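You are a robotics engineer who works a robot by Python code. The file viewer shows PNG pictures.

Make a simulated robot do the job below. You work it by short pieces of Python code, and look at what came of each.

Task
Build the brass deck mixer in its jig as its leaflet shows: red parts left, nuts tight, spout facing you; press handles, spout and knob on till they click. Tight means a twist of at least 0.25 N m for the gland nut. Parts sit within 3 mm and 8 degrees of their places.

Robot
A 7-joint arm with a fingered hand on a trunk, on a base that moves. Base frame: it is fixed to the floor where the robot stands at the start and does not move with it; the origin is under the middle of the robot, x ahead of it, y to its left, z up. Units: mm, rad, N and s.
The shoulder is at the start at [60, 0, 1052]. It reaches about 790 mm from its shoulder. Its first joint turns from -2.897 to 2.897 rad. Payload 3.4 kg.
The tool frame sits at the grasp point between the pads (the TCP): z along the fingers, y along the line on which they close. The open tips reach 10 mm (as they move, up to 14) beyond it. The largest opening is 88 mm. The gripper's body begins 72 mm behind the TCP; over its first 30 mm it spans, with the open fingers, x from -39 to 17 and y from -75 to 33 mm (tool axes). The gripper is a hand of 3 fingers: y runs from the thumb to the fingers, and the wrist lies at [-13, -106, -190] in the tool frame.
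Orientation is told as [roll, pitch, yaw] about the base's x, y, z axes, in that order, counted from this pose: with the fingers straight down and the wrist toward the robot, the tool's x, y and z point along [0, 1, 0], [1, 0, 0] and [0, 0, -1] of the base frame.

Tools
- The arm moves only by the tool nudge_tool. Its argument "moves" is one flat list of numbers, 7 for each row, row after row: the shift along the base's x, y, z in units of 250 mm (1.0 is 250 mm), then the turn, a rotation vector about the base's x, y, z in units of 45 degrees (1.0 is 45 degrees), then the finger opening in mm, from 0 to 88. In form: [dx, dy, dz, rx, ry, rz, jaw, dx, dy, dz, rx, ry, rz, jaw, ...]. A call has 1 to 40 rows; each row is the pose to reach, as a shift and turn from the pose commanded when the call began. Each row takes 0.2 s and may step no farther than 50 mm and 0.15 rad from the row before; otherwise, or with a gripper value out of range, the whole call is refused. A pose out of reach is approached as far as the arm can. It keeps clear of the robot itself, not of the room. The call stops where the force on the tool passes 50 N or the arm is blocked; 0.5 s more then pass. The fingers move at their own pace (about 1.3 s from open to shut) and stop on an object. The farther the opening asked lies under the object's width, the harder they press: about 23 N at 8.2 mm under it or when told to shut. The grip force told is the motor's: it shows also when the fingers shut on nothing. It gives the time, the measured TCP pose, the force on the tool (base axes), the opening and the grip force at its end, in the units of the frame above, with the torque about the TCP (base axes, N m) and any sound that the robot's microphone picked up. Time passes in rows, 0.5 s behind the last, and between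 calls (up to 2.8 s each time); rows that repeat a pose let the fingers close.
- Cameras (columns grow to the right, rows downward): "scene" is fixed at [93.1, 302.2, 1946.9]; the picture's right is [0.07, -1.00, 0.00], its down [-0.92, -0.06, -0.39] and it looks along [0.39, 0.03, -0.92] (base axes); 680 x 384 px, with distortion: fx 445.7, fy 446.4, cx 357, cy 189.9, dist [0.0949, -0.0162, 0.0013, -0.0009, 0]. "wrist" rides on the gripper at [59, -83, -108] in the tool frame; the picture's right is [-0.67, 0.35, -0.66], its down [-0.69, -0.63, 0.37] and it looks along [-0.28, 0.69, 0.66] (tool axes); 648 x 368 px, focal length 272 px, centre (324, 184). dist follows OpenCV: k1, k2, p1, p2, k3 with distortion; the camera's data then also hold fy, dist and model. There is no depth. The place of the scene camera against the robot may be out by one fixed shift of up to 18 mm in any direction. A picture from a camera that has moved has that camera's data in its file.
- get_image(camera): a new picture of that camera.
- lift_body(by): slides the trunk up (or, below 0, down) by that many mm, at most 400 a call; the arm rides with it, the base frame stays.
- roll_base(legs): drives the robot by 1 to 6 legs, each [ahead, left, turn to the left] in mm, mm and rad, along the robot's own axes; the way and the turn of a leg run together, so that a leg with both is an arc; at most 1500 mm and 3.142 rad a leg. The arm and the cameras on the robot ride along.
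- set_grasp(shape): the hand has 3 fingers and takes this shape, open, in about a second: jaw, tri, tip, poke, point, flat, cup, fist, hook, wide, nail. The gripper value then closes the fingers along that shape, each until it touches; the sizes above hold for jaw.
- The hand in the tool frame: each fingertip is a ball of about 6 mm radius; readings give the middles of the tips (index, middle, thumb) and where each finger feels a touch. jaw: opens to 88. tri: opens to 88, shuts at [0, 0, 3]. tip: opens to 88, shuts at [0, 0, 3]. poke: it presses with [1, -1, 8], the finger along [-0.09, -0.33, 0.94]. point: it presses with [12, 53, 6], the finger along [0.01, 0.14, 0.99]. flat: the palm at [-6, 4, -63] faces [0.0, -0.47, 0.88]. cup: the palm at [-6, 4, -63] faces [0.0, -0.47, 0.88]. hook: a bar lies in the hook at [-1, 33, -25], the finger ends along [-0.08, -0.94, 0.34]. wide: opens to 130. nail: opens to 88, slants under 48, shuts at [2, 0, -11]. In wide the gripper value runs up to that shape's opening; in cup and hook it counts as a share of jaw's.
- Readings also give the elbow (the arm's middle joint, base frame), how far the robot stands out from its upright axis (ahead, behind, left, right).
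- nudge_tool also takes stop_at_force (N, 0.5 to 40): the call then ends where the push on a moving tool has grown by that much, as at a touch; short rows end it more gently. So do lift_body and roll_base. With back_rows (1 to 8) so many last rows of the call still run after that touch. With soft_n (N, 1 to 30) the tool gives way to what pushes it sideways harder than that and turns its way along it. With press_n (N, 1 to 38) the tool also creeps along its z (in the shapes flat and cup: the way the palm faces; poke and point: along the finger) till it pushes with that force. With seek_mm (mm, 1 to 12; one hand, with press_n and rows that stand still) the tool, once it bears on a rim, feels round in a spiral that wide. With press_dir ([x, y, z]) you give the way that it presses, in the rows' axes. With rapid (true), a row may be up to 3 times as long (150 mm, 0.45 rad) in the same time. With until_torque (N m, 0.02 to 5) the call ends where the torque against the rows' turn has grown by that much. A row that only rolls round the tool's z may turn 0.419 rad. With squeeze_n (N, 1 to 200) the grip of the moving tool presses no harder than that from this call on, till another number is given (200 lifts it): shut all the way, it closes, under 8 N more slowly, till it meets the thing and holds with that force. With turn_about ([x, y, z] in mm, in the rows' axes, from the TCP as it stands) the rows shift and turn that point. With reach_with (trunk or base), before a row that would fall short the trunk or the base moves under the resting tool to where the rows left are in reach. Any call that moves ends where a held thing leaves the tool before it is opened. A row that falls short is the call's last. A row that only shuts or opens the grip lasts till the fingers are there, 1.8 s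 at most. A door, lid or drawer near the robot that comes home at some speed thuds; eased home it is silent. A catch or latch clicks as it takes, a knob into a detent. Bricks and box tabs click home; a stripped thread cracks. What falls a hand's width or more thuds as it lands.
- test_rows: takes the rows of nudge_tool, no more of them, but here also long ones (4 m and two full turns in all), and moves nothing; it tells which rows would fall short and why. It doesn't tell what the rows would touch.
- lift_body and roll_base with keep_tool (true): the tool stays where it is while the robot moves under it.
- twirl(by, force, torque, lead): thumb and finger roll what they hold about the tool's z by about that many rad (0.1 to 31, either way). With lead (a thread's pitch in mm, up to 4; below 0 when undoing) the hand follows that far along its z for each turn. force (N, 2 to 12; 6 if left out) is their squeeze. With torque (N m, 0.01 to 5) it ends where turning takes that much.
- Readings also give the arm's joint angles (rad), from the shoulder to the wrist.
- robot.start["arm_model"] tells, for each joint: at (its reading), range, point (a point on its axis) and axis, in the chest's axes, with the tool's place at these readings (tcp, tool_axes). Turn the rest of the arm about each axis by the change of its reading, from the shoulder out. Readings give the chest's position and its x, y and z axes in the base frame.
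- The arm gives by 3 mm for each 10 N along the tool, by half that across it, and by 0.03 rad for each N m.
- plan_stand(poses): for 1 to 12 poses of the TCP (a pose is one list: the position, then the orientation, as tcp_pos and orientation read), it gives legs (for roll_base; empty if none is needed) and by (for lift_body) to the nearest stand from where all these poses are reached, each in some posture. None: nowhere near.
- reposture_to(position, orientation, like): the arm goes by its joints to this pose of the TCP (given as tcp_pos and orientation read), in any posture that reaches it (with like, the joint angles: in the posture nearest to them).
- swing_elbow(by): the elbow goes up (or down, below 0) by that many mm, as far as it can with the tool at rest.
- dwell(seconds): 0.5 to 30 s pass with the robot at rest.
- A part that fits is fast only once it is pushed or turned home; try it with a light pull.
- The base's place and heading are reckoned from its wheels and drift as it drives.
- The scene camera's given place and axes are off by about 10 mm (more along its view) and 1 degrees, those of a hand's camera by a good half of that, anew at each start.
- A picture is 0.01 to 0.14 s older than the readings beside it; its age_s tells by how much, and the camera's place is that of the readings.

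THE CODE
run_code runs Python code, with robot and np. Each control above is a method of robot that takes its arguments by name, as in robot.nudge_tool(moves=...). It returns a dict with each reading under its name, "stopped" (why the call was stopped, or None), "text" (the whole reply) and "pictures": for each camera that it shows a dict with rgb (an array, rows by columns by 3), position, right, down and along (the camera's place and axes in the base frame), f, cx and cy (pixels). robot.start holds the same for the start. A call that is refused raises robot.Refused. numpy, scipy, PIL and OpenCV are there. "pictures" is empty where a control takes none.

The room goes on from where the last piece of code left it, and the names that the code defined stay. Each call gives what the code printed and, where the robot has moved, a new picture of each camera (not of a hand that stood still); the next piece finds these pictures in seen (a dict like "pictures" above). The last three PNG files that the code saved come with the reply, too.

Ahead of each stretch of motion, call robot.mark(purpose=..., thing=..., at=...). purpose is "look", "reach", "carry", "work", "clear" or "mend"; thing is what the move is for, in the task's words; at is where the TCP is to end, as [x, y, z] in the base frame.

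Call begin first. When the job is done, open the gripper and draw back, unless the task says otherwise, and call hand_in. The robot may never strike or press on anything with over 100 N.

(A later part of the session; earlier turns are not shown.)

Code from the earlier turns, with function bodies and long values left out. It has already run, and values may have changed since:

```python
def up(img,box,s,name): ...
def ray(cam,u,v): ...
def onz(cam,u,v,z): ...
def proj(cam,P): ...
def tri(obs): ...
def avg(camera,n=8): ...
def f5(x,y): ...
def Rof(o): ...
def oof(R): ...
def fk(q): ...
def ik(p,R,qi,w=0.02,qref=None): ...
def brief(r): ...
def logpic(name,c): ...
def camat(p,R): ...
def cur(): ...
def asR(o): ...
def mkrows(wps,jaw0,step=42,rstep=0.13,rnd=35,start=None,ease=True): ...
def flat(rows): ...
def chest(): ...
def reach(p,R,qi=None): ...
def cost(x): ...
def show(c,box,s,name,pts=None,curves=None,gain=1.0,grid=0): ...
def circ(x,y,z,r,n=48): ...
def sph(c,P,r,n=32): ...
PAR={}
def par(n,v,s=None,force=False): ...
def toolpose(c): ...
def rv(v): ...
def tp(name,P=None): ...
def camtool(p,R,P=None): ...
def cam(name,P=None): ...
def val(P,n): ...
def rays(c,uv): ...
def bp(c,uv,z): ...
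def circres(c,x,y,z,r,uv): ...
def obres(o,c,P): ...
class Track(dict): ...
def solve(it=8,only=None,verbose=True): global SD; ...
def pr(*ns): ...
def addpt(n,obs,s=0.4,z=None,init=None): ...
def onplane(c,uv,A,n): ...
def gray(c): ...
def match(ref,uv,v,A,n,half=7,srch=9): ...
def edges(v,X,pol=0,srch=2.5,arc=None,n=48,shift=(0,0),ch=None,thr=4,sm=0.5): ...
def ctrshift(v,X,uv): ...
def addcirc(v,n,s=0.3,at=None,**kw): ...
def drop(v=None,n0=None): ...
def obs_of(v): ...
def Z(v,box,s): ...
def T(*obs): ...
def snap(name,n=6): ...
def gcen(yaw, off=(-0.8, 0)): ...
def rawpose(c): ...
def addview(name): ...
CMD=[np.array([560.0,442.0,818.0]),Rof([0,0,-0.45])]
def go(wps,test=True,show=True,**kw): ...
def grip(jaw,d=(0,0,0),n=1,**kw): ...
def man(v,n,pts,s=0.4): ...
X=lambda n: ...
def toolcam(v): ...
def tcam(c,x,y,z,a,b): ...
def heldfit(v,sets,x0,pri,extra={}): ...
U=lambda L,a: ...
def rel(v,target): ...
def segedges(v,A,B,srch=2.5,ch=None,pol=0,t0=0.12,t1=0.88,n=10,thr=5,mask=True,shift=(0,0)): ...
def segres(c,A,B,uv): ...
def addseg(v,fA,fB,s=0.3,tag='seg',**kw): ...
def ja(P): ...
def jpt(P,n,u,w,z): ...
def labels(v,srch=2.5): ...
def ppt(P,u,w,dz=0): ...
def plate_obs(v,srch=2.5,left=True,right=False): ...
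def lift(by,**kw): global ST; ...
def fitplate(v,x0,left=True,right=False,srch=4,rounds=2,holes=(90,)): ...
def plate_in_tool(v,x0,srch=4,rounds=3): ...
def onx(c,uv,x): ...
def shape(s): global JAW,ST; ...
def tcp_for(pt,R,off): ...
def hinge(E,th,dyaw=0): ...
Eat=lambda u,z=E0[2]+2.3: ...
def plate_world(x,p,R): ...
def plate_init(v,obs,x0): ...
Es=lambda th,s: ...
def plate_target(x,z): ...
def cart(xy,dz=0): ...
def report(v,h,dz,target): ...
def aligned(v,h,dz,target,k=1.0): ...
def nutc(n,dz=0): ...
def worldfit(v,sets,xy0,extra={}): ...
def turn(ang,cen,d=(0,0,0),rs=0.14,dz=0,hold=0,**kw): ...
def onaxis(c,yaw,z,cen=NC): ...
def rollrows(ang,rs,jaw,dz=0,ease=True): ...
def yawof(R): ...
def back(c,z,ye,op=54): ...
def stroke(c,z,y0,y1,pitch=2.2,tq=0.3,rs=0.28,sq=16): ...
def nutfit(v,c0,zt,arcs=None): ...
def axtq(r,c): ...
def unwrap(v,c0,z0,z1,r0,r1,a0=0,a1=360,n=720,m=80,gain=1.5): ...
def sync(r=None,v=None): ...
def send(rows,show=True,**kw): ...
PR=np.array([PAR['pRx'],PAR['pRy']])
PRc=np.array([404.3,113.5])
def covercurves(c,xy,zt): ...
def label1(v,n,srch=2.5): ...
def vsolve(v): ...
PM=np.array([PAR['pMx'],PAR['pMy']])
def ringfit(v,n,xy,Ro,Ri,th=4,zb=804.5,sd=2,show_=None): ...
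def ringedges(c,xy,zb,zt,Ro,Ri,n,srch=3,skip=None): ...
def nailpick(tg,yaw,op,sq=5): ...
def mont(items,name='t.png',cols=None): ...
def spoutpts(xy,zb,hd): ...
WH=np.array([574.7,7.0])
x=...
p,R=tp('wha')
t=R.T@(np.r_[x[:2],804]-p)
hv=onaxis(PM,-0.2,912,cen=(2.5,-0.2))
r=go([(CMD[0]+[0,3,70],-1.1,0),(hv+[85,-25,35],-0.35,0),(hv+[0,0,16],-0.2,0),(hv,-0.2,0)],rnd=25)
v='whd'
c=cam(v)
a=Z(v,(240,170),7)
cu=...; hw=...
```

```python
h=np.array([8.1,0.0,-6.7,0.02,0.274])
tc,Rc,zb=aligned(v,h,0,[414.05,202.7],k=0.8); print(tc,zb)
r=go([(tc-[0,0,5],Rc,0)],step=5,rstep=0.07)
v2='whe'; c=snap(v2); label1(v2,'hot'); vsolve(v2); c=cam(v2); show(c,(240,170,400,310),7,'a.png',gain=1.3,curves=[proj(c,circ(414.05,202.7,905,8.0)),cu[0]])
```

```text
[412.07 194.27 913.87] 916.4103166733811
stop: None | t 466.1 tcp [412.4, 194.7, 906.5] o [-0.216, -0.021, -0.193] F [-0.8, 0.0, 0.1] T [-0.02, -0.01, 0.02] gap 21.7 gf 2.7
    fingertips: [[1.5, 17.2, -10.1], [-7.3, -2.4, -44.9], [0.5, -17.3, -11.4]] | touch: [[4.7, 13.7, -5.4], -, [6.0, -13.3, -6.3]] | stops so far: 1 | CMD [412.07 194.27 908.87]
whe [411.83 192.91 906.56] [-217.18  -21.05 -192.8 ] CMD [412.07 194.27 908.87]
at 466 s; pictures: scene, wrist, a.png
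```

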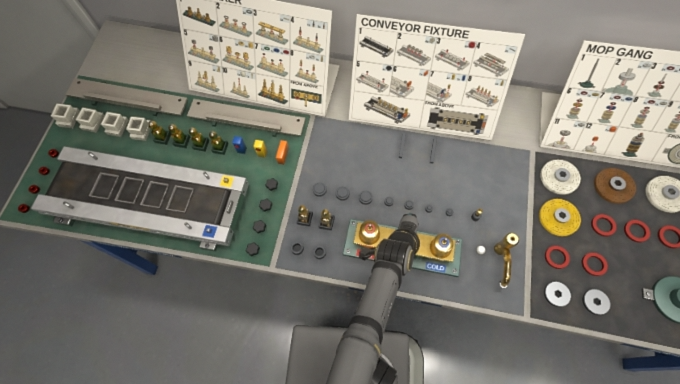

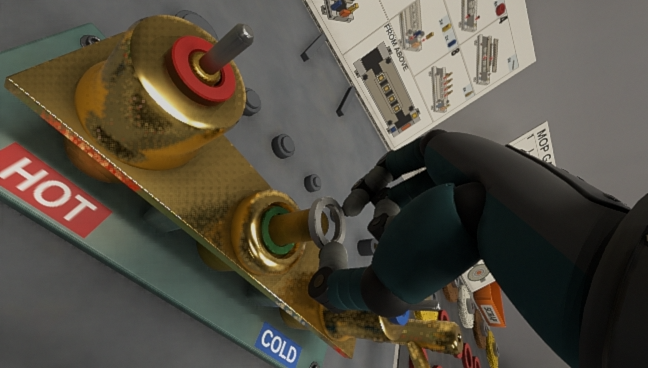

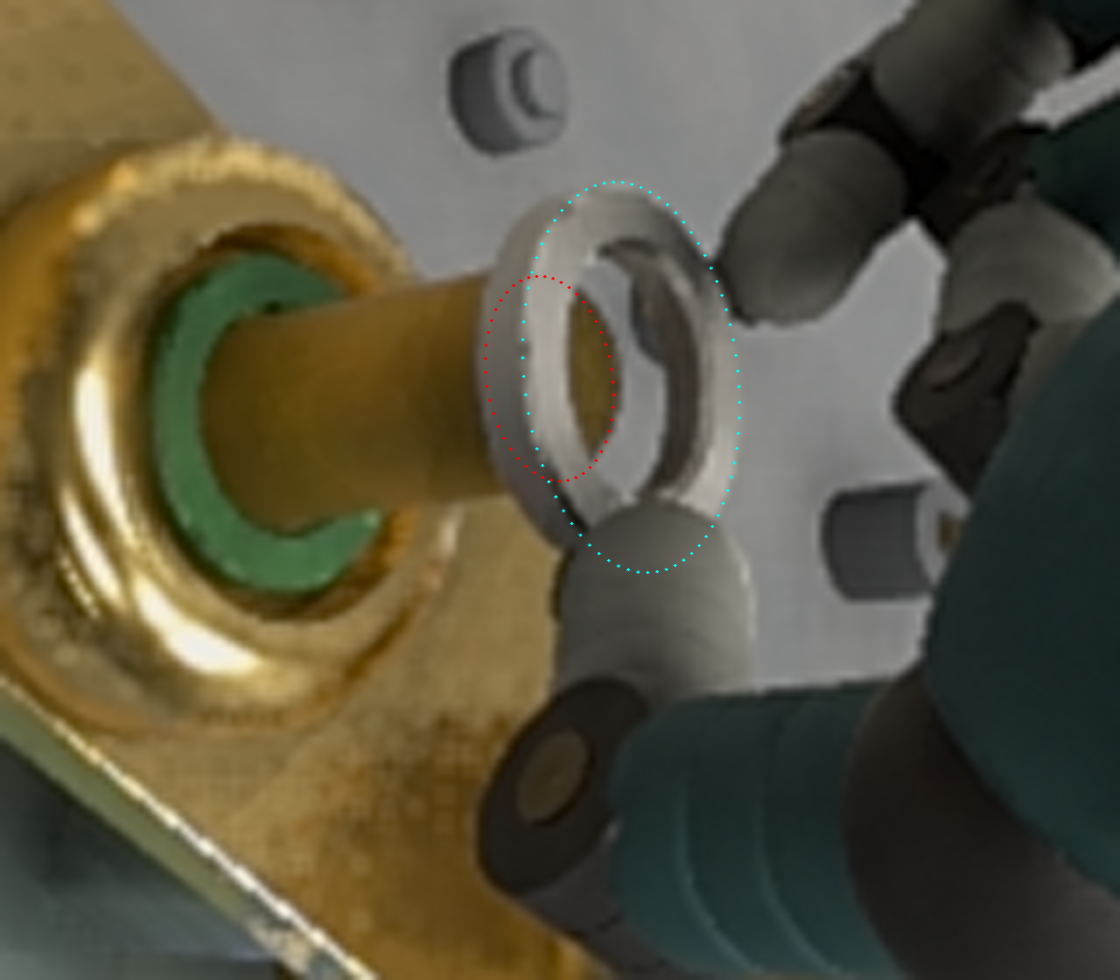

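```python
B,ax_,d=report(v2,h,0,[414.05,202.6])
dd=np.r_[d,0]; dz=B[2]-886.5
r=go([(CMD[0]+dd-[0,0,2],CMD[1],0),(CMD[0]+dd-[0,0,dz],CMD[1],0)],step=3.0,stop_at_force=2,rnd=1)
c=snap('whf'); show(c,(240,150,420,310),6,'a.png',gain=1.4)
```

```text
end at [413.53 202.11 911.36] axis [  12.   56. -998.] shift [0.52 0.49]
stop: None | t 468.4 tcp [413.5, 193.4, 880.7] o [-0.216, -0.021, -0.193] F [0.8, 0.0, -0.3] T [0.0, 0.05, 0.0] gap 21.7 gf 2.6
    fingertips: [[1.5, 17.2, -10.1], [-7.3, -2.4, -44.9], [1.1, -17.8, -11.6]] | touch: [[3.7, 13.6, -4.9], -, [6.5, -13.9, -5.4]] | stops so far: 1 | CMD [412.6  194.75 884.01]
at 468 s; pictures: scene, wrist, a.png
```

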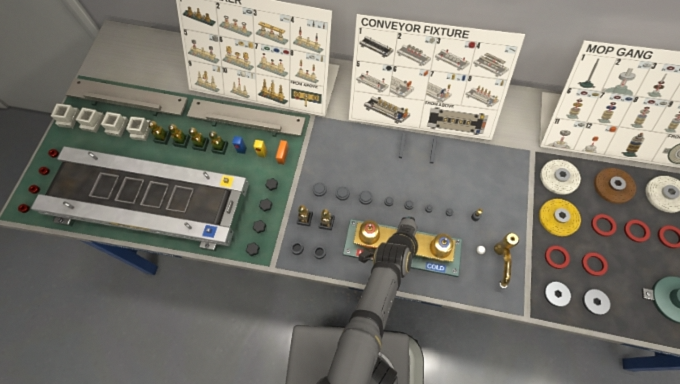

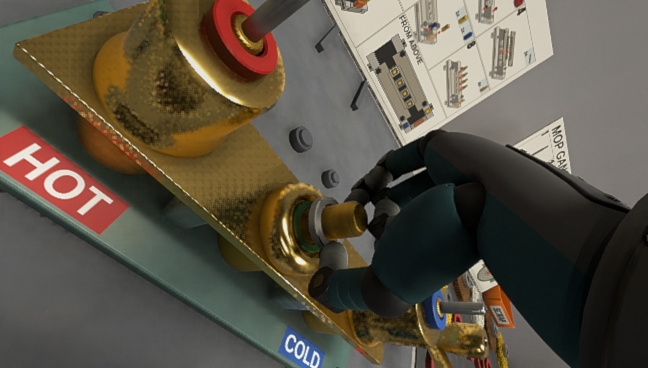

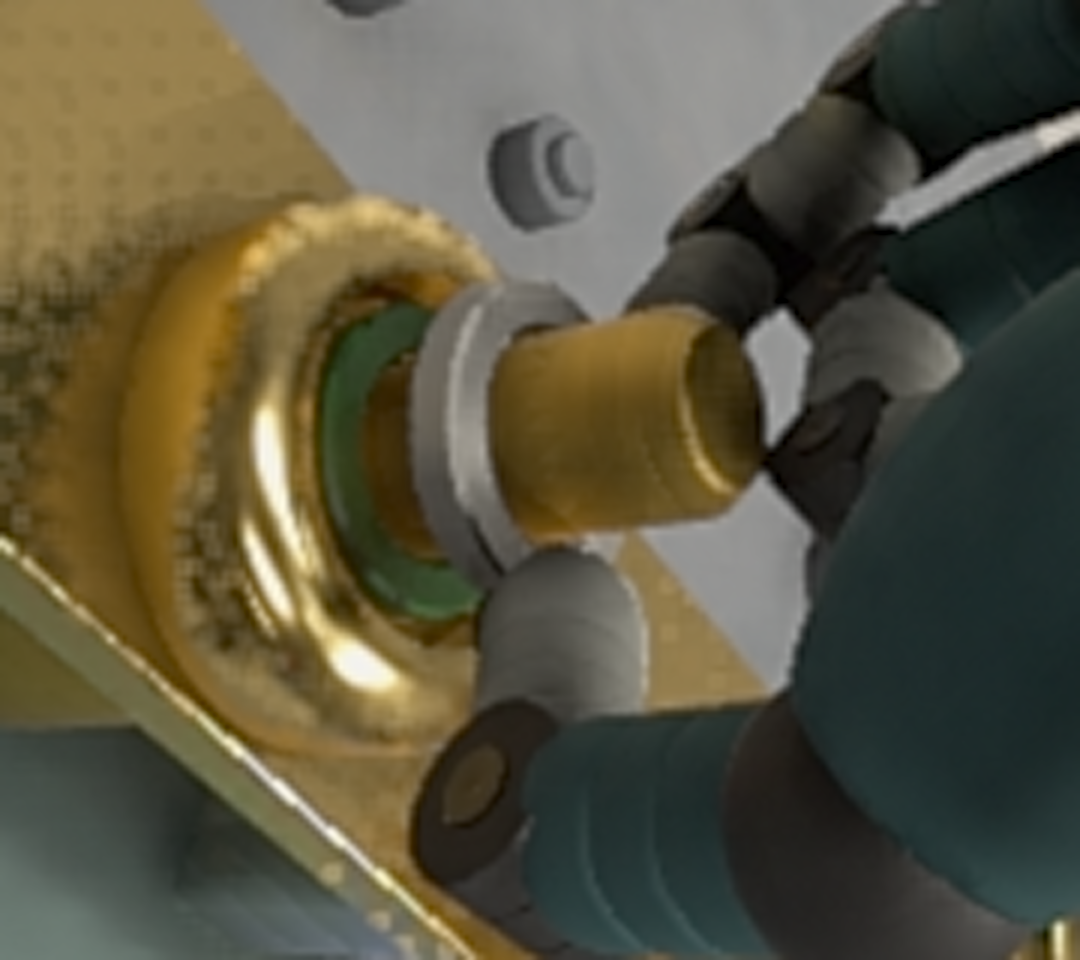

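```python
robot.mark(purpose='clear',thing='white ring',at=[PM[0],PM[1],945])
r=grip(36,d=(0,-0.5,2.0),n=2)
c=snap('whg'); show(c,(240,150,420,310),5,'a.png',gain=1.4)
mont([('rdd',(60,0,230,190),5,dict(gain=1.5)),('n1n',(250,75,350,170),9,dict(gain=1.5))],'b.png')
mont([('whe',(160,10,270,110),7),('brd',(200,0,300,100),7)],'t.png')
```

```text
stop: None | t 469.5 tcp [414.2, 195.1, 883.5] o [-0.216, -0.021, -0.193] F [-0.1, 0.7, 0.2] T [0.01, 0.04, 0.0] gap 35.8 gf 0.0
    fingertips: [[0.9, 23.9, -10.9], [-6.9, -3.0, -40.9], [0.2, -24.8, -11.5]] | stops so far: 1 | CMD [412.6  194.25 886.01]
at 469 s; pictures: scene, wrist, a.png, b.png, t.png
```

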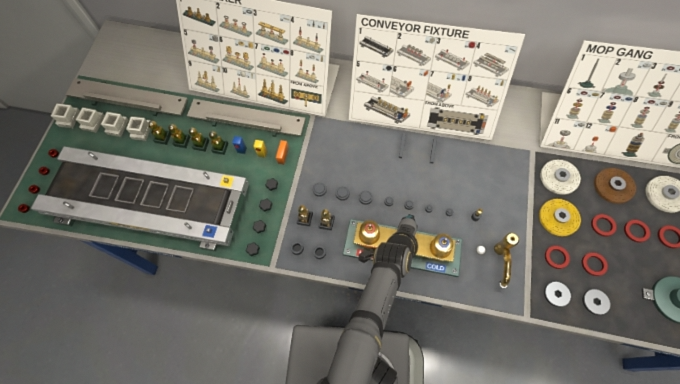

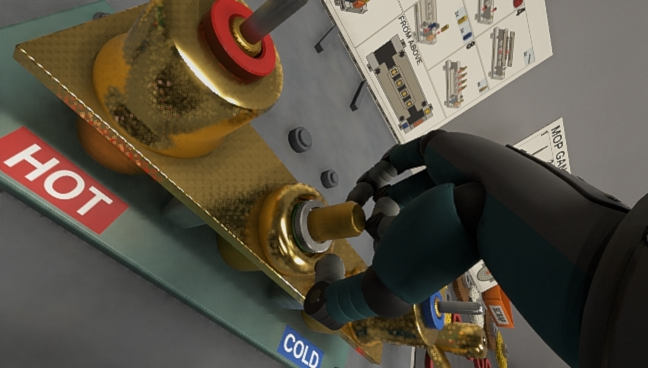

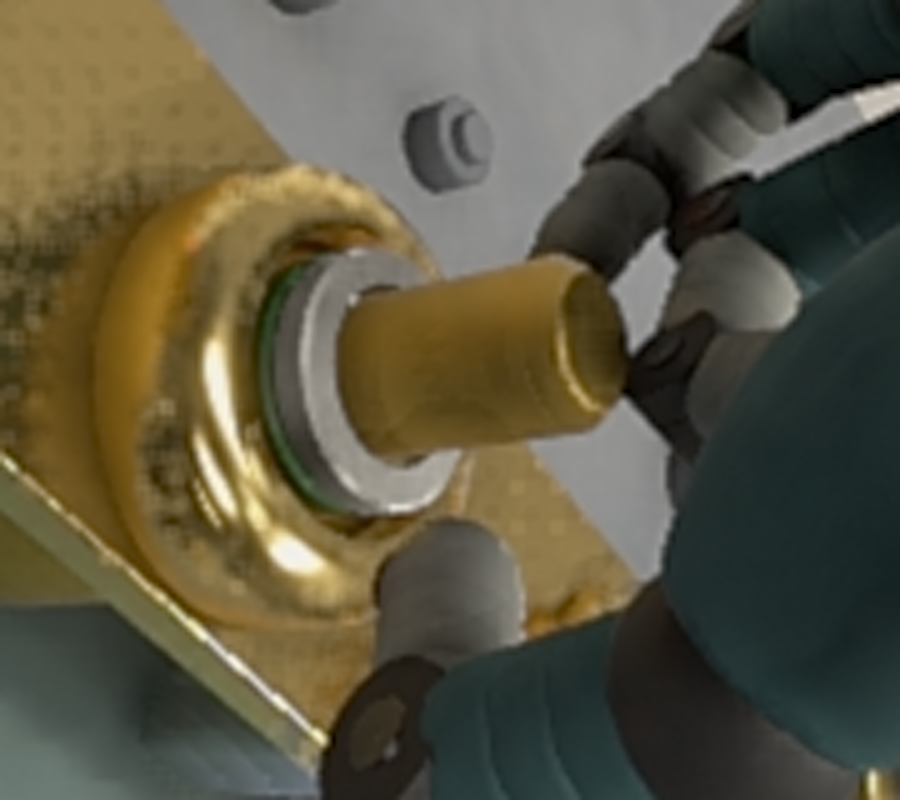

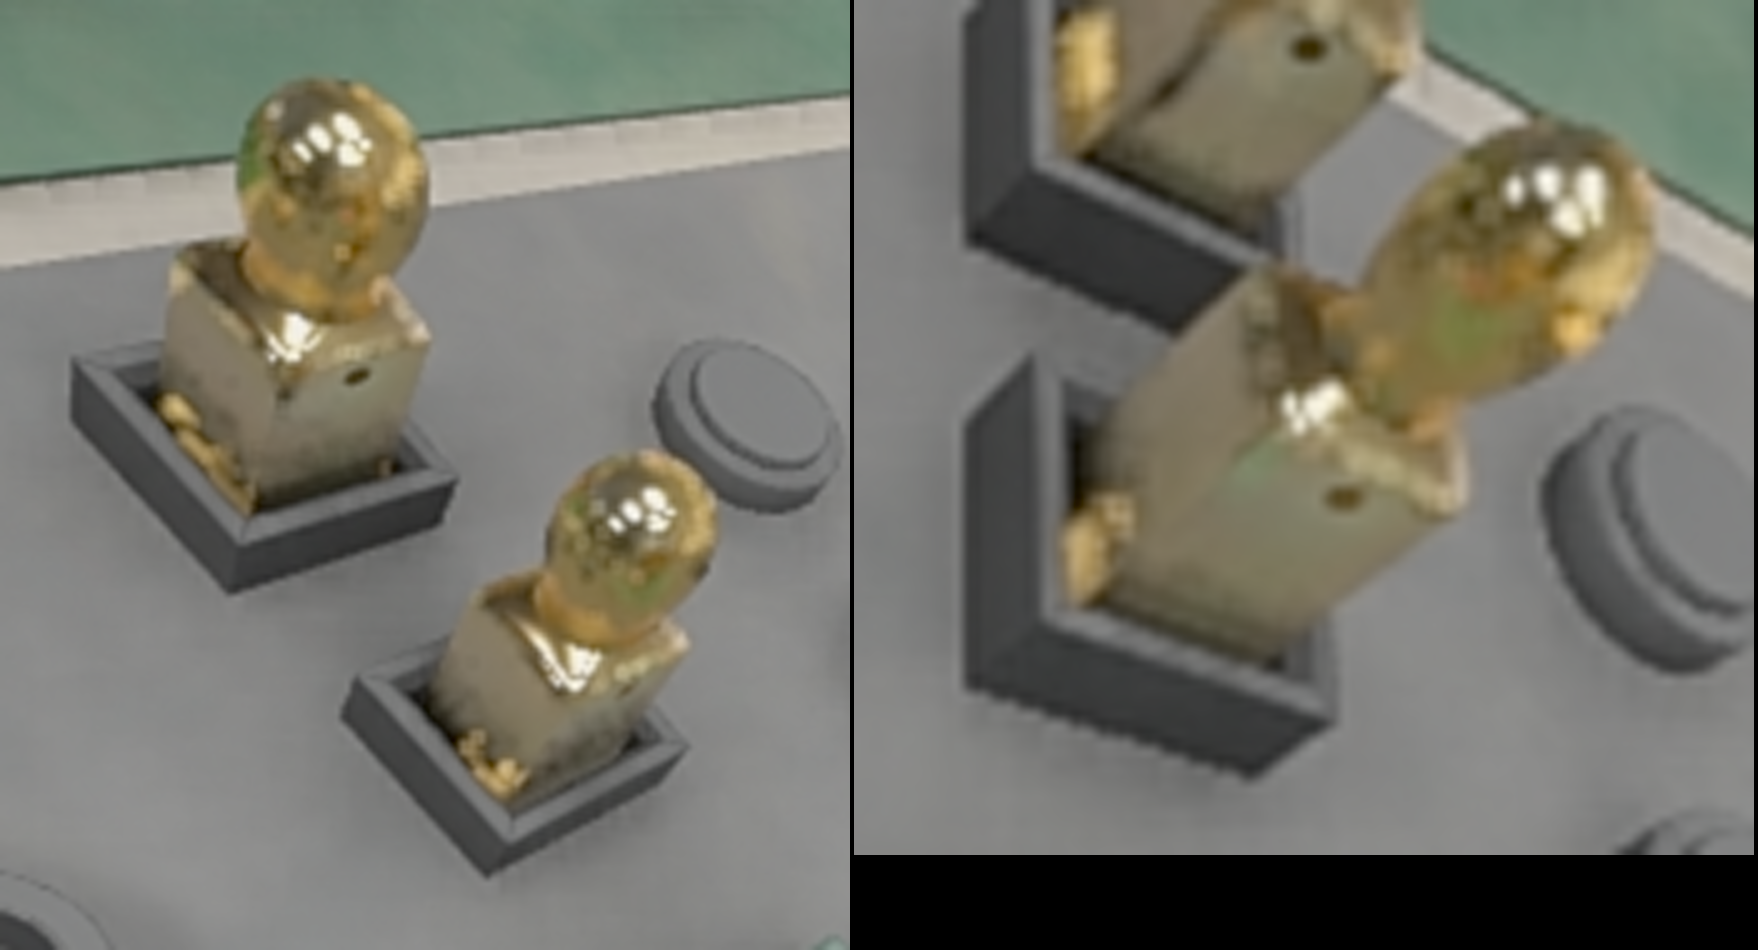

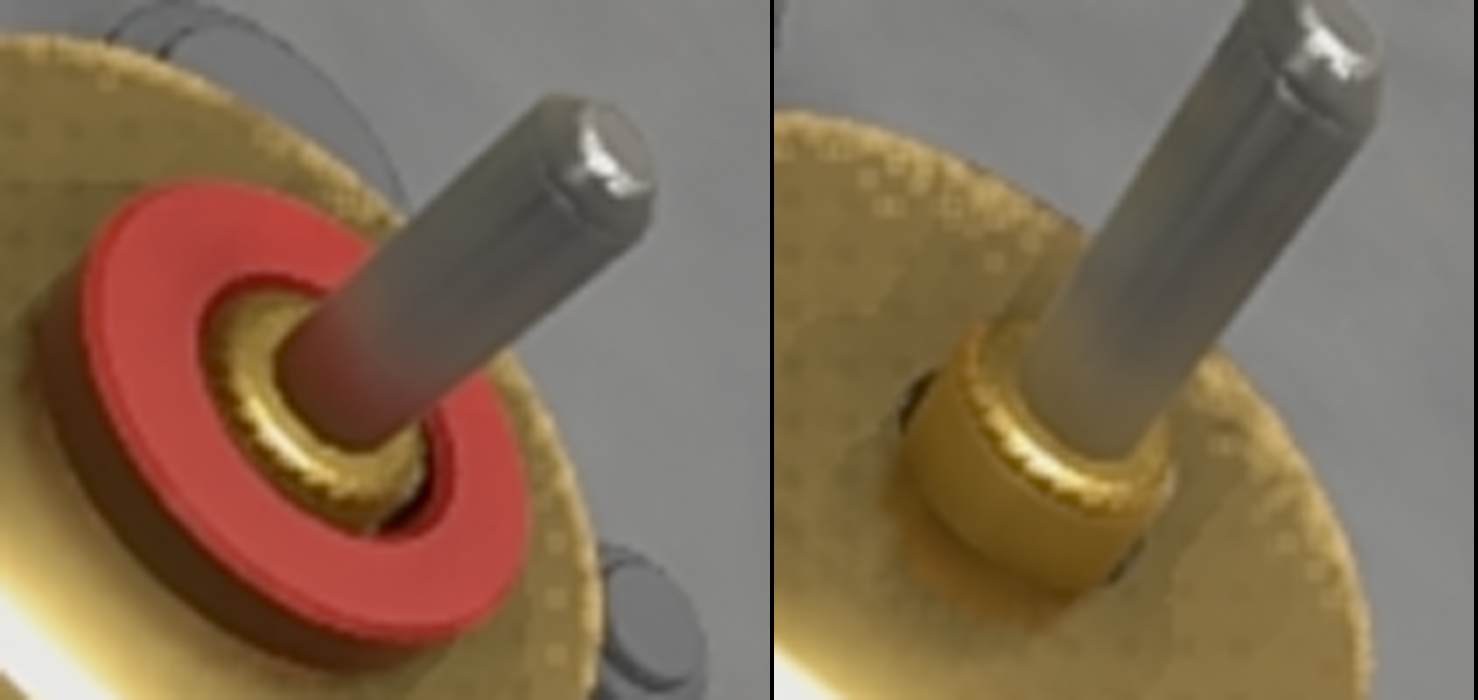

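```python
show(cam('leaf'),(0,0,648,368),2,'a.png',gain=1.0)
show(cam('grc'),(280,0,420,110),8,'b.png',gain=1.2)
```

```text
at 469 s; pictures: a.png, b.png
```

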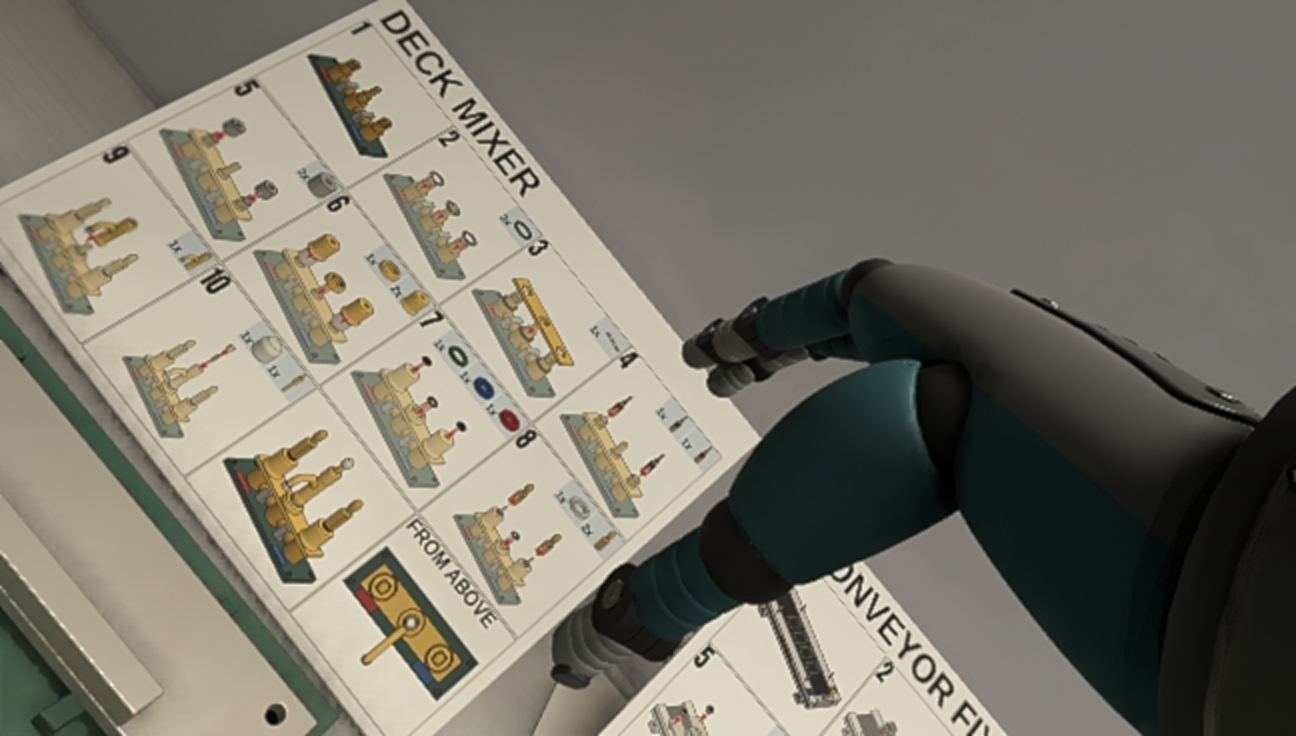

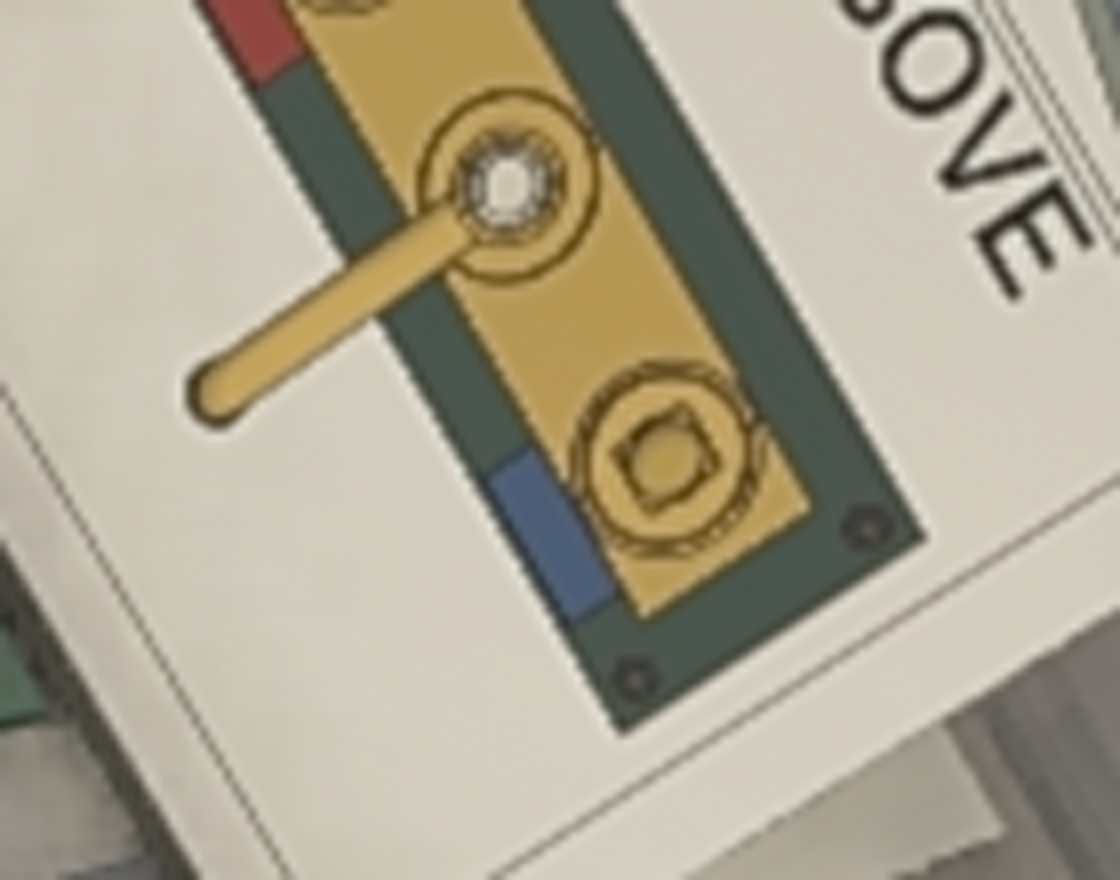

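```python
mont([('s1d',(70,0,240,160),5,dict(gain=1.6)),('n1v',(200,30,330,160),6,dict(gain=1.6))],'a.png')
a=Z('rdd',(60,0),5); b=Z('n1n',(250,75),9); bb=lambda x,y:b(x-854,y)
print('h2 holder top near corner',T(a(507,838),bb(1045,618)))
print('h2 holder top left',T(a(358,678),bb(1032,355)))
print('h2 holder top right',T(a(688,742),bb(1332,718)))
print('h2 holder foot',T(a(490,877),bb(965,685)))
print('h2 screw',T(a(627,688),bb(1343,497)))
print('h2 ball',T(a(632,535),bb(1530,250)))
print('h1 holder near',T(a(240,540),bb(1037,178)))
print('h1 screw',T(a(356,376),bb(1307,47)))
```

```text
h2 holder top near corner (array([445.53, 393.29, 821.5 ]), [0.2, 0.2])
h2 holder top left (array([448.49, 426.21, 821.04]), [0.3, 0.3])
h2 holder top right (array([482.63, 389.47, 821.04]), [0.6, 0.6])
h2 holder foot (array([444.6 , 392.19, 807.78]), [0.6, 0.6])
h2 screw (array([464.16, 397.07, 848.46]), [0.5, 0.5])
h2 ball (array([465.07, 407.73, 877.47]), [0.2, 0.2])
h1 holder near (array([453.84, 453.66, 818.25]), [0.0, 0.0])
h1 screw (array([470.12, 455.9 , 848.62]), [0.4, 0.4])
at 469 s; pictures: a.png
```

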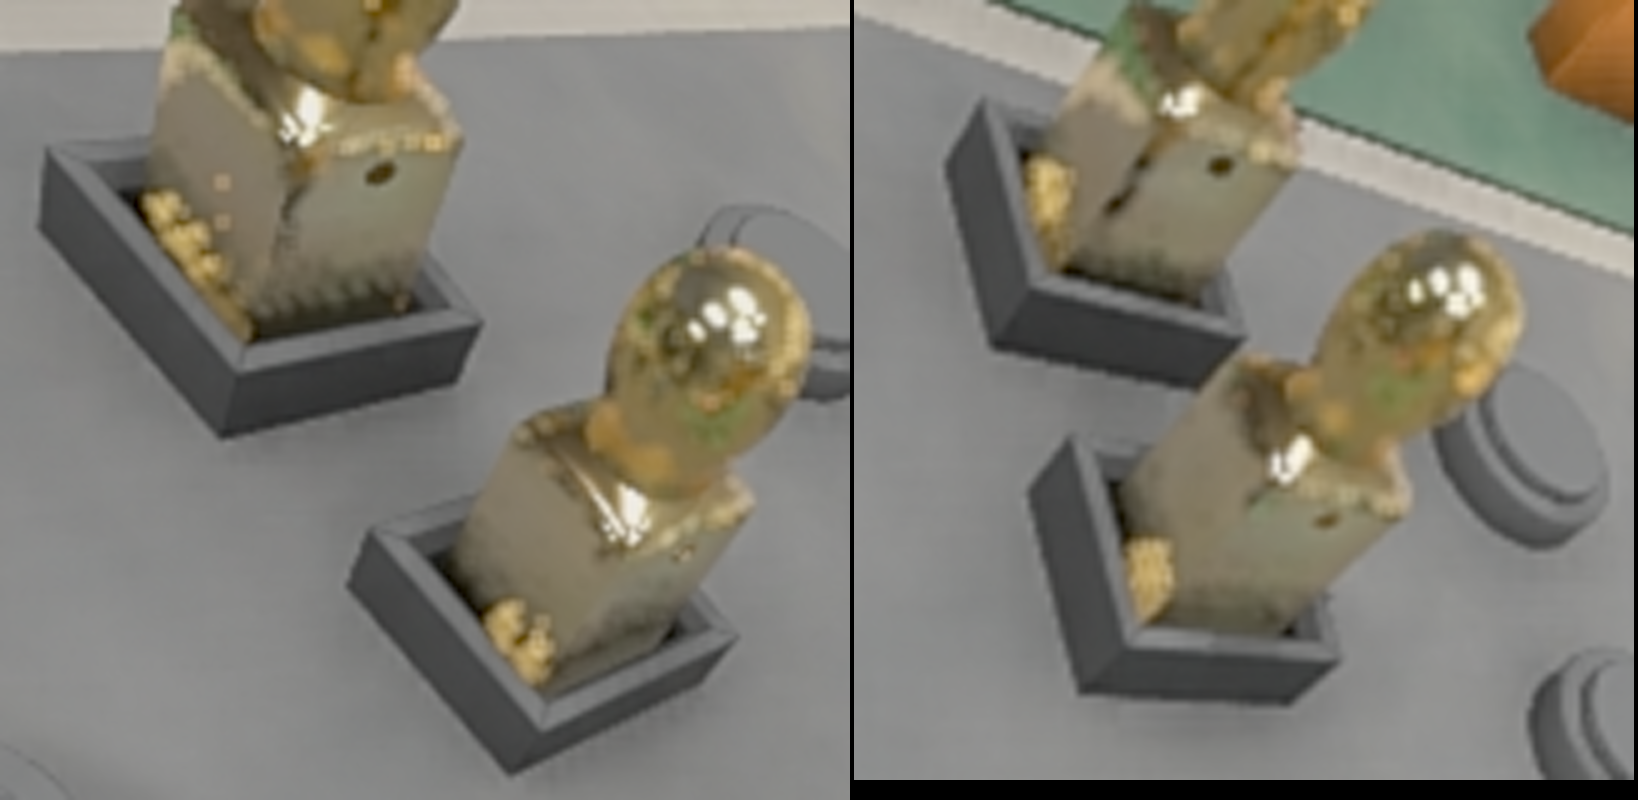

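```python
H2=np.array([465.5,407.8]); JA=ja(PAR); print(JA)
CMD[0][2]-=2.5
r=go([(np.r_[CMD[0][:2]+[0,2],935],CMD[1],38),(np.r_[440,290,975],JA,55),(np.r_[460,385,965],JA,70)],rnd=25)
robot.mark(purpose='reach',thing='right handle',at=[H2[0],H2[1],845])
shape('jaw')
hv=onaxis(H2,JA,893,cen=(-2,-0.3))
r=go([(hv+[0,0,35],JA,56),(hv,JA,48)],rnd=15)
v='h2a'; c=snap(v); sync(v=v); show(c,(120,130,380,330),5,'a.png',gain=1.5,grid=20)
```

```text
-0.10906454186333522
stop: None | t 471.6 tcp [459.5, 384.5, 964.4] o [-0.005, 0.0, -0.111] F [0.2, -0.3, -0.2] T [0.03, -0.01, -0.01] gap 69.8 gf 0.1
    fingertips: [[-0.2, 41.0, 1.3], [-7.5, -3.7, -40.1], [0.5, -41.2, 2.1]] | stops so far: 1 | CMD [460. 385. 965.]
stop: None | t 472.5 tcp [459.5, 384.6, 964.4] o [-0.003, -0.001, -0.108] F [0.8, -1.3, 0.1] T [-0.01, 0.01, -0.02] gap 76.2 gf 0.1
[[5.1, 49.3, 1.2], [-8.9, 42.7, 4.0], [0.1, -50.3, 1.3]]
stop: None | t 473.9 tcp [467.5, 411.1, 892.5] o [-0.005, -0.001, -0.108] F [-0.1, 0.0, 0.7] T [-0.02, -0.02, 0.03] gap 48.6 gf 0.1
    fingertips: [[5.2, 29.8, 2.4], [-8.8, 31.1, 1.9], [-0.4, -30.4, 1.7]] | stops so far: 1 | CMD [466.02 409.76 893.  ]
at 474 s; pictures: scene, wrist, a.png
```

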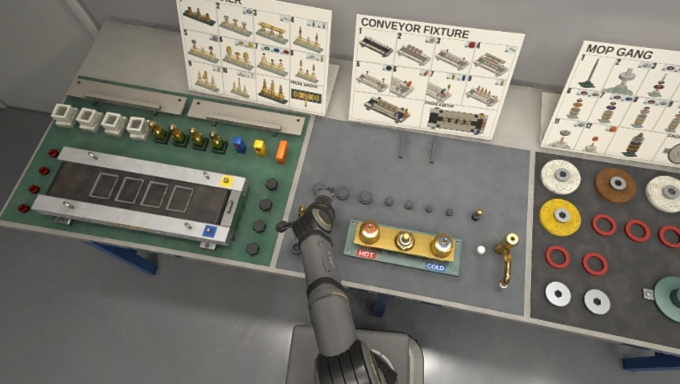

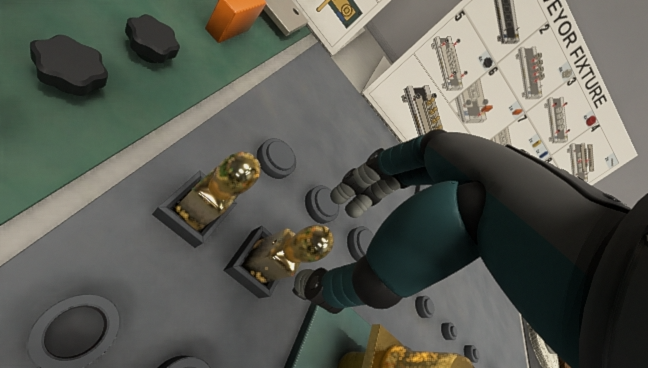

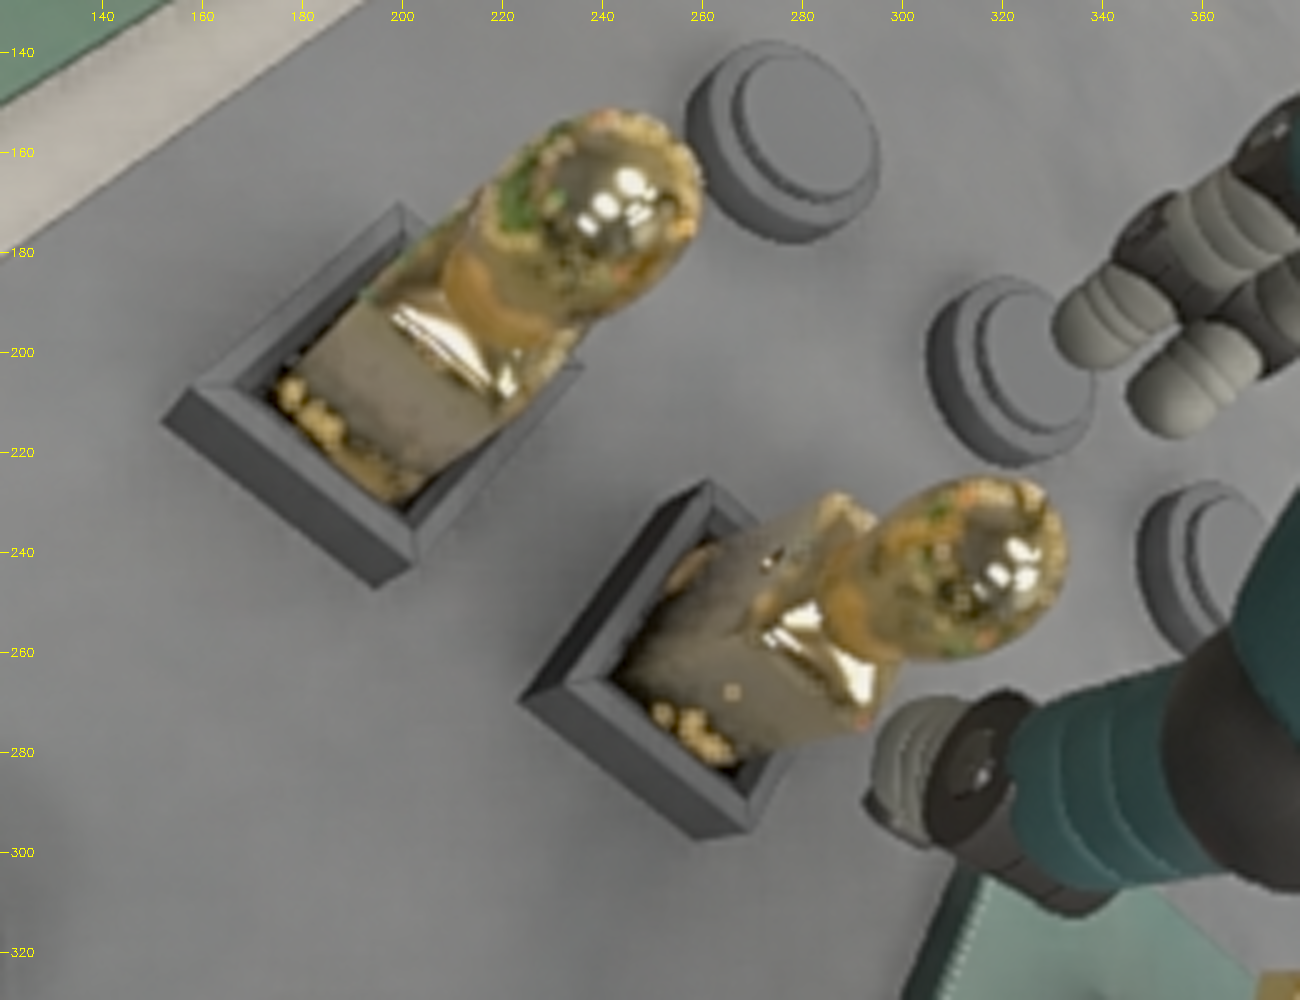

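```python
a=Z('h2a',(120,130),5); c=cam('h2a')
print('screw +y',bp(c,[a(772,558)[1:]],848.5))
r_=Z('rdd',(60,0),5); s_=Z('s1d',(70,0),5); n_=Z('n1v',(200,30),6); nn=lambda x,y:n_(x-854,y)
print('screw -y',T(r_(627,688),bb(1343,497),s_(684,552),nn(1327,520)))
print('h1 screw',T(r_(356,376),bb(1307,47),s_(379,174),nn(1219,165)))
def boxcurves(c,xy,yaw,sx,sy,z0,z1):
    M=rv([0,0,yaw])[:2,:2]; C=[np.array(xy)+M@[i*sx,j*sy] for i,j in((1,1),(1,-1),(-1,-1),(-1,1))]; t=np.linspace(0,1,14)[:,None]; out=[]
    for k in range(4):
        out+=[np.r_[C[k],z0]*(1-t)+np.r_[C[k],z1]*t,np.r_[C[k],z1]*(1-t)+np.r_[C[(k+1)%4],z1]*t]
    return proj(c,np.vstack(out))
def ovo(c,xy,zb): return proj(c,np.vstack([circ(*xy,zb+z_,r_,n=30) for z_,r_ in((53,9),(62,10.5),(72,11),(80,8))]))
H2=np.array([465.6,408.2]); H1=np.array([471.5,467.0])
mont([(v,box,s,dict(gain=1.5,curves=[boxcurves(cam(v),H2,JA,11,11,812,855),ovo(cam(v),H2,804),proj(cam(v),circ(*H2,812,13))])) for v,box,s in [('h2a',(215,210,345,310),7),('s1d',(130,40,240,160),6)]],'a.png')
```

```text
screw +y [[468.44 420.29 848.5 ]]
screw -y (array([464.29, 397.04, 848.28]), [0.5, 0.6, 0.2, 0.2])
h1 screw (array([470.31, 456.01, 848.42]), [0.4, 0.5, 0.2, 0.2])
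at 474 s; pictures: a.png
```

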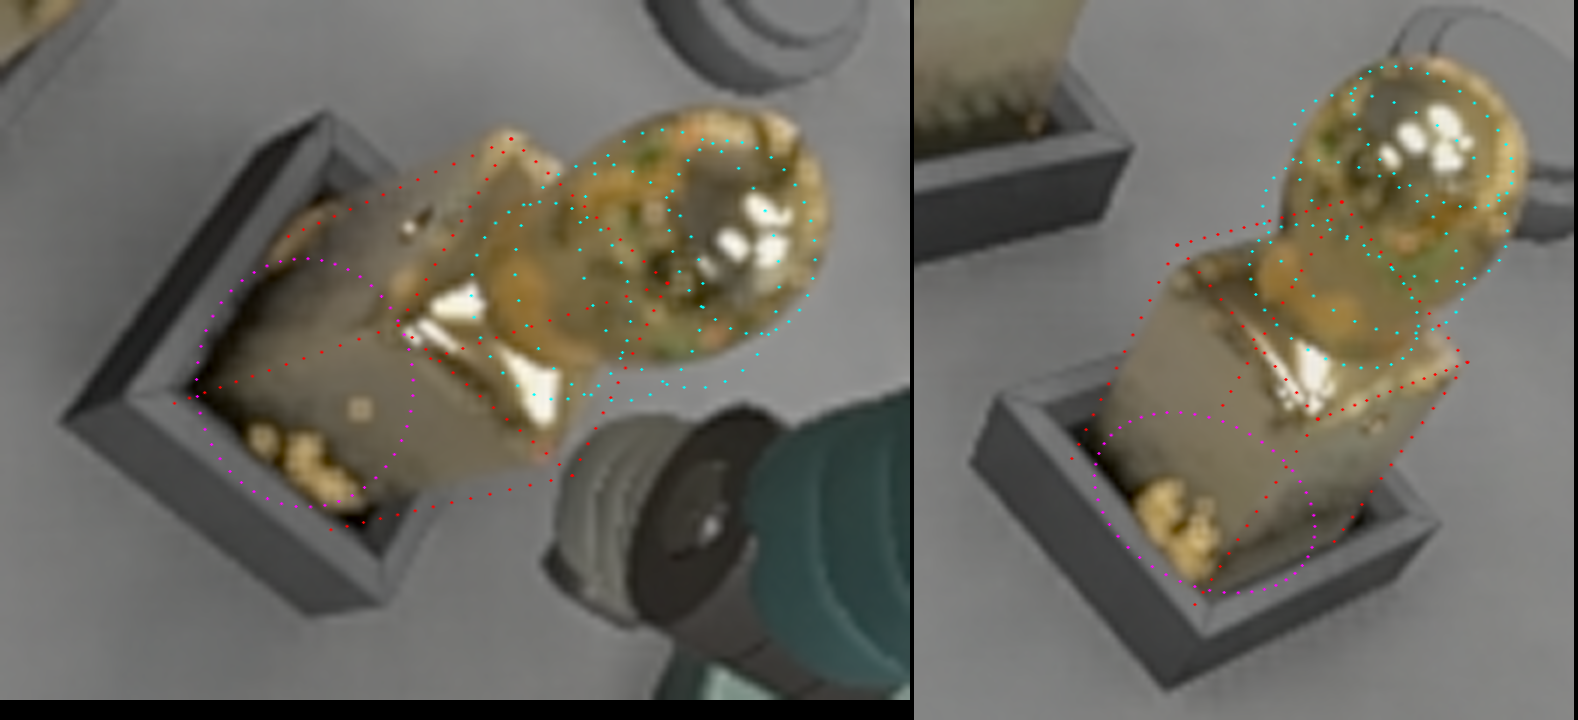

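```python
CMD[1]=Rof([-0.004,-0.001,-0.109])
r=go([(np.r_[CMD[0][:2],846],JA,36)],step=20); assert not r['stopped']
r=grip(0,squeeze_n=18); assert not r['stopped']
c=snap('h2b')
robot.mark(purpose='carry',thing='right handle',at=[PR[0],PR[1],956])
if 12<r['finger_gap']<24:
    hv=onaxis(PRc,JA,988,cen=(-2,-0.5))
    r=go([(CMD[0]+[0,0,26],JA,0)],step=12,stop_at_force=5,ease=False) if False else go([(CMD[0]+[0,0,28],JA,0)],step=12,ease=False)
    c=snap('h2c')
mont([('h2b',(220,150,430,320),4,dict(gain=1.5)),('h2c',(220,150,430,320),4,dict(gain=1.5))],'a.png')
```

```text
stop: None | t 475.4 tcp [466.2, 410.7, 844.9] o [0.002, 0.0, -0.11] F [-0.3, 0.0, 0.5] T [0.02, 0.0, -0.04] gap 35.9 gf 0.1
    fingertips: [[4.8, 23.6, 2.3], [-8.8, 24.6, 2.7], [0.0, -23.6, 1.3]] | stops so far: 1 | CMD [467.2 410.6 846. ]
stop: None | t 477.6 tcp [466.0, 407.8, 845.0] o [0.004, 0.0, -0.11] F [-0.3, 0.8, 0.1] T [-0.02, -0.06, 0.04] gap 20.3 gf 17.8
    mean force: [0.38, -0.05, -0.02] | fingertips: [[3.4, 15.1, 3.0], [-9.7, 16.2, 3.4], [0.4, -16.7, 1.8]] | touch: [[4.8, 11.6, 2.7], [-9.9, 11.9, 2.7], [-0.2, -13.0, 2.3]] | stops so far: 1 | CMD [467.2 410.6 846. ]
stop: None | t 479.7 tcp [466.9, 407.7, 874.9] o [0.004, 0.003, -0.113] F [0.2, 0.1, -2.1] T [0.02, 0.01, 0.01] gap 20.2 gf 18.6
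    fingertips: [[3.4, 15.1, 3.0], [-9.7, 16.2, 3.4], [0.4, -16.7, 1.8]] | touch: [[3.2, 11.6, 3.1], [-10.2, 12.2, 3.4], [0.4, -12.7, 2.3]] | stops so far: 1 | CMD [467.2 410.6 874. ]
at 480 s; pictures: scene, wrist, a.png
```

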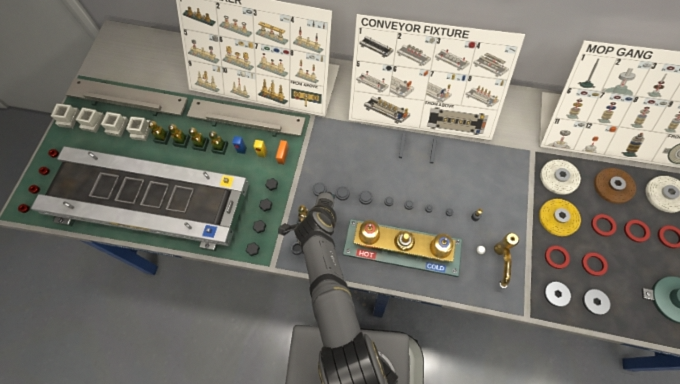

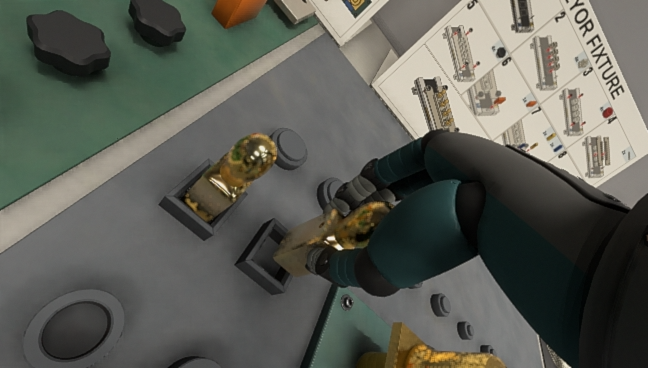

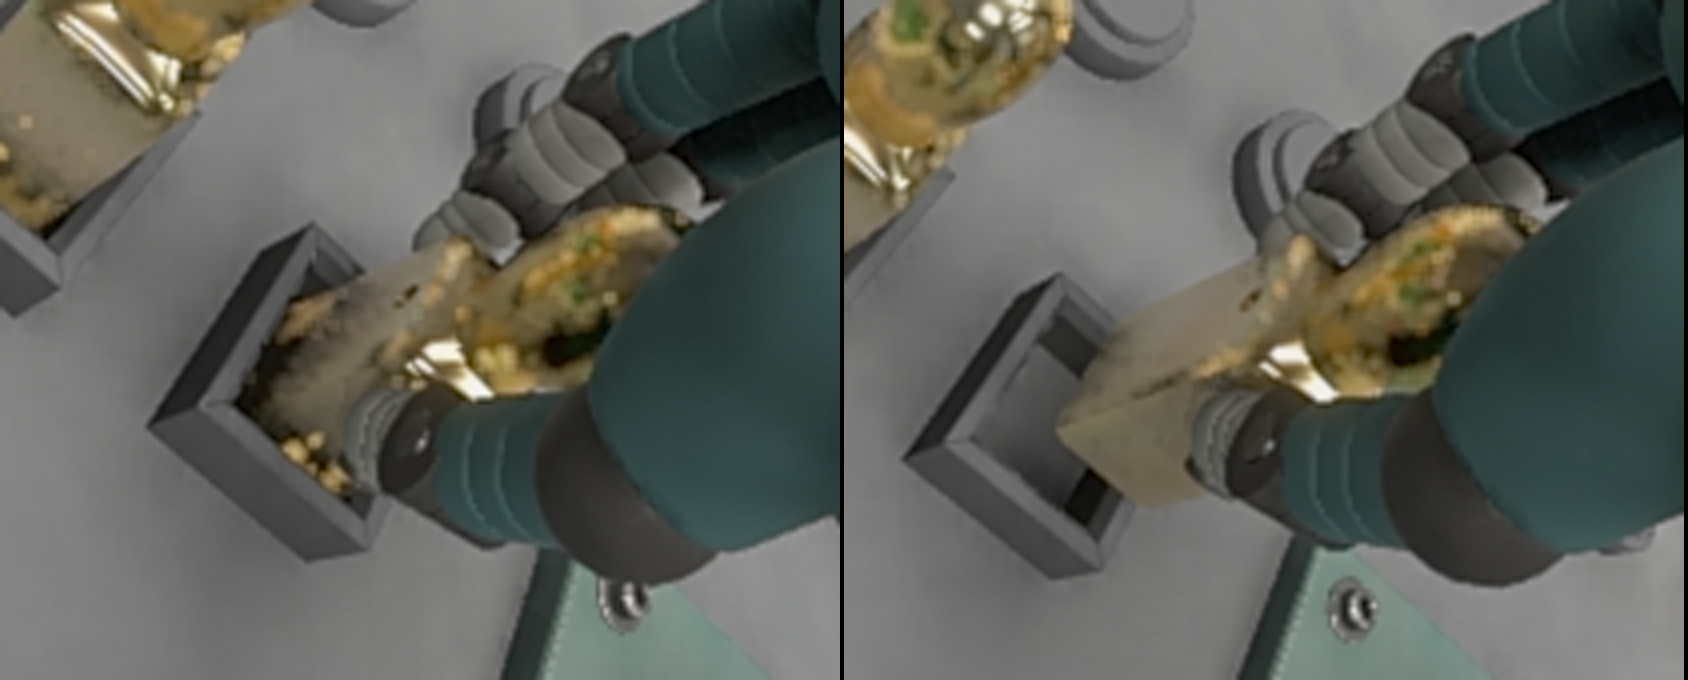

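```python
hv=onaxis(PRc,JA,989,cen=(-2,-0.5))
r=go([(CMD[0]+[0,-10,115],JA,0),(hv+[15,60,14],JA,0),(hv+[0,0,10],JA,0),(hv,JA,0)],rnd=30,squeeze_n=200)
v='h2d'; c=snap(v); label1(v,'cold'); vsolve(v); c=cam(v)
show(c,(230,180,400,310),7,'a.png',gain=1.4,curves=[proj(c,circ(*PRc,913.5,12.6)),proj(c,circ(*PRc,937.5,2.6,n=20))])
```

```text
stop: None | t 482.4 tcp [402.7, 113.3, 989.4] o [0.006, 0.0, -0.11] F [0.8, 0.0, -3.0] T [0.0, 0.01, 0.0] gap 17.2 gf 22.7
    fingertips: [[4.7, 13.7, 2.7], [-8.1, 14.9, 2.7], [1.0, -17.1, 2.4]] | touch: [[5.4, 11.8, 2.7], [-9.2, 11.4, 3.1], [1.6, -14.0, 2.0]] | stops so far: 1 | CMD [405.01 115.43 989.  ]
   !! tool is off the commanded pose by [-2.43 -2.13  1.3 ]
h2d [402.94 114.13 989.21] [   5.47    0.14 -109.62] CMD [405.01 115.43 989.  ]
at 482 s; pictures: scene, wrist, a.png
```

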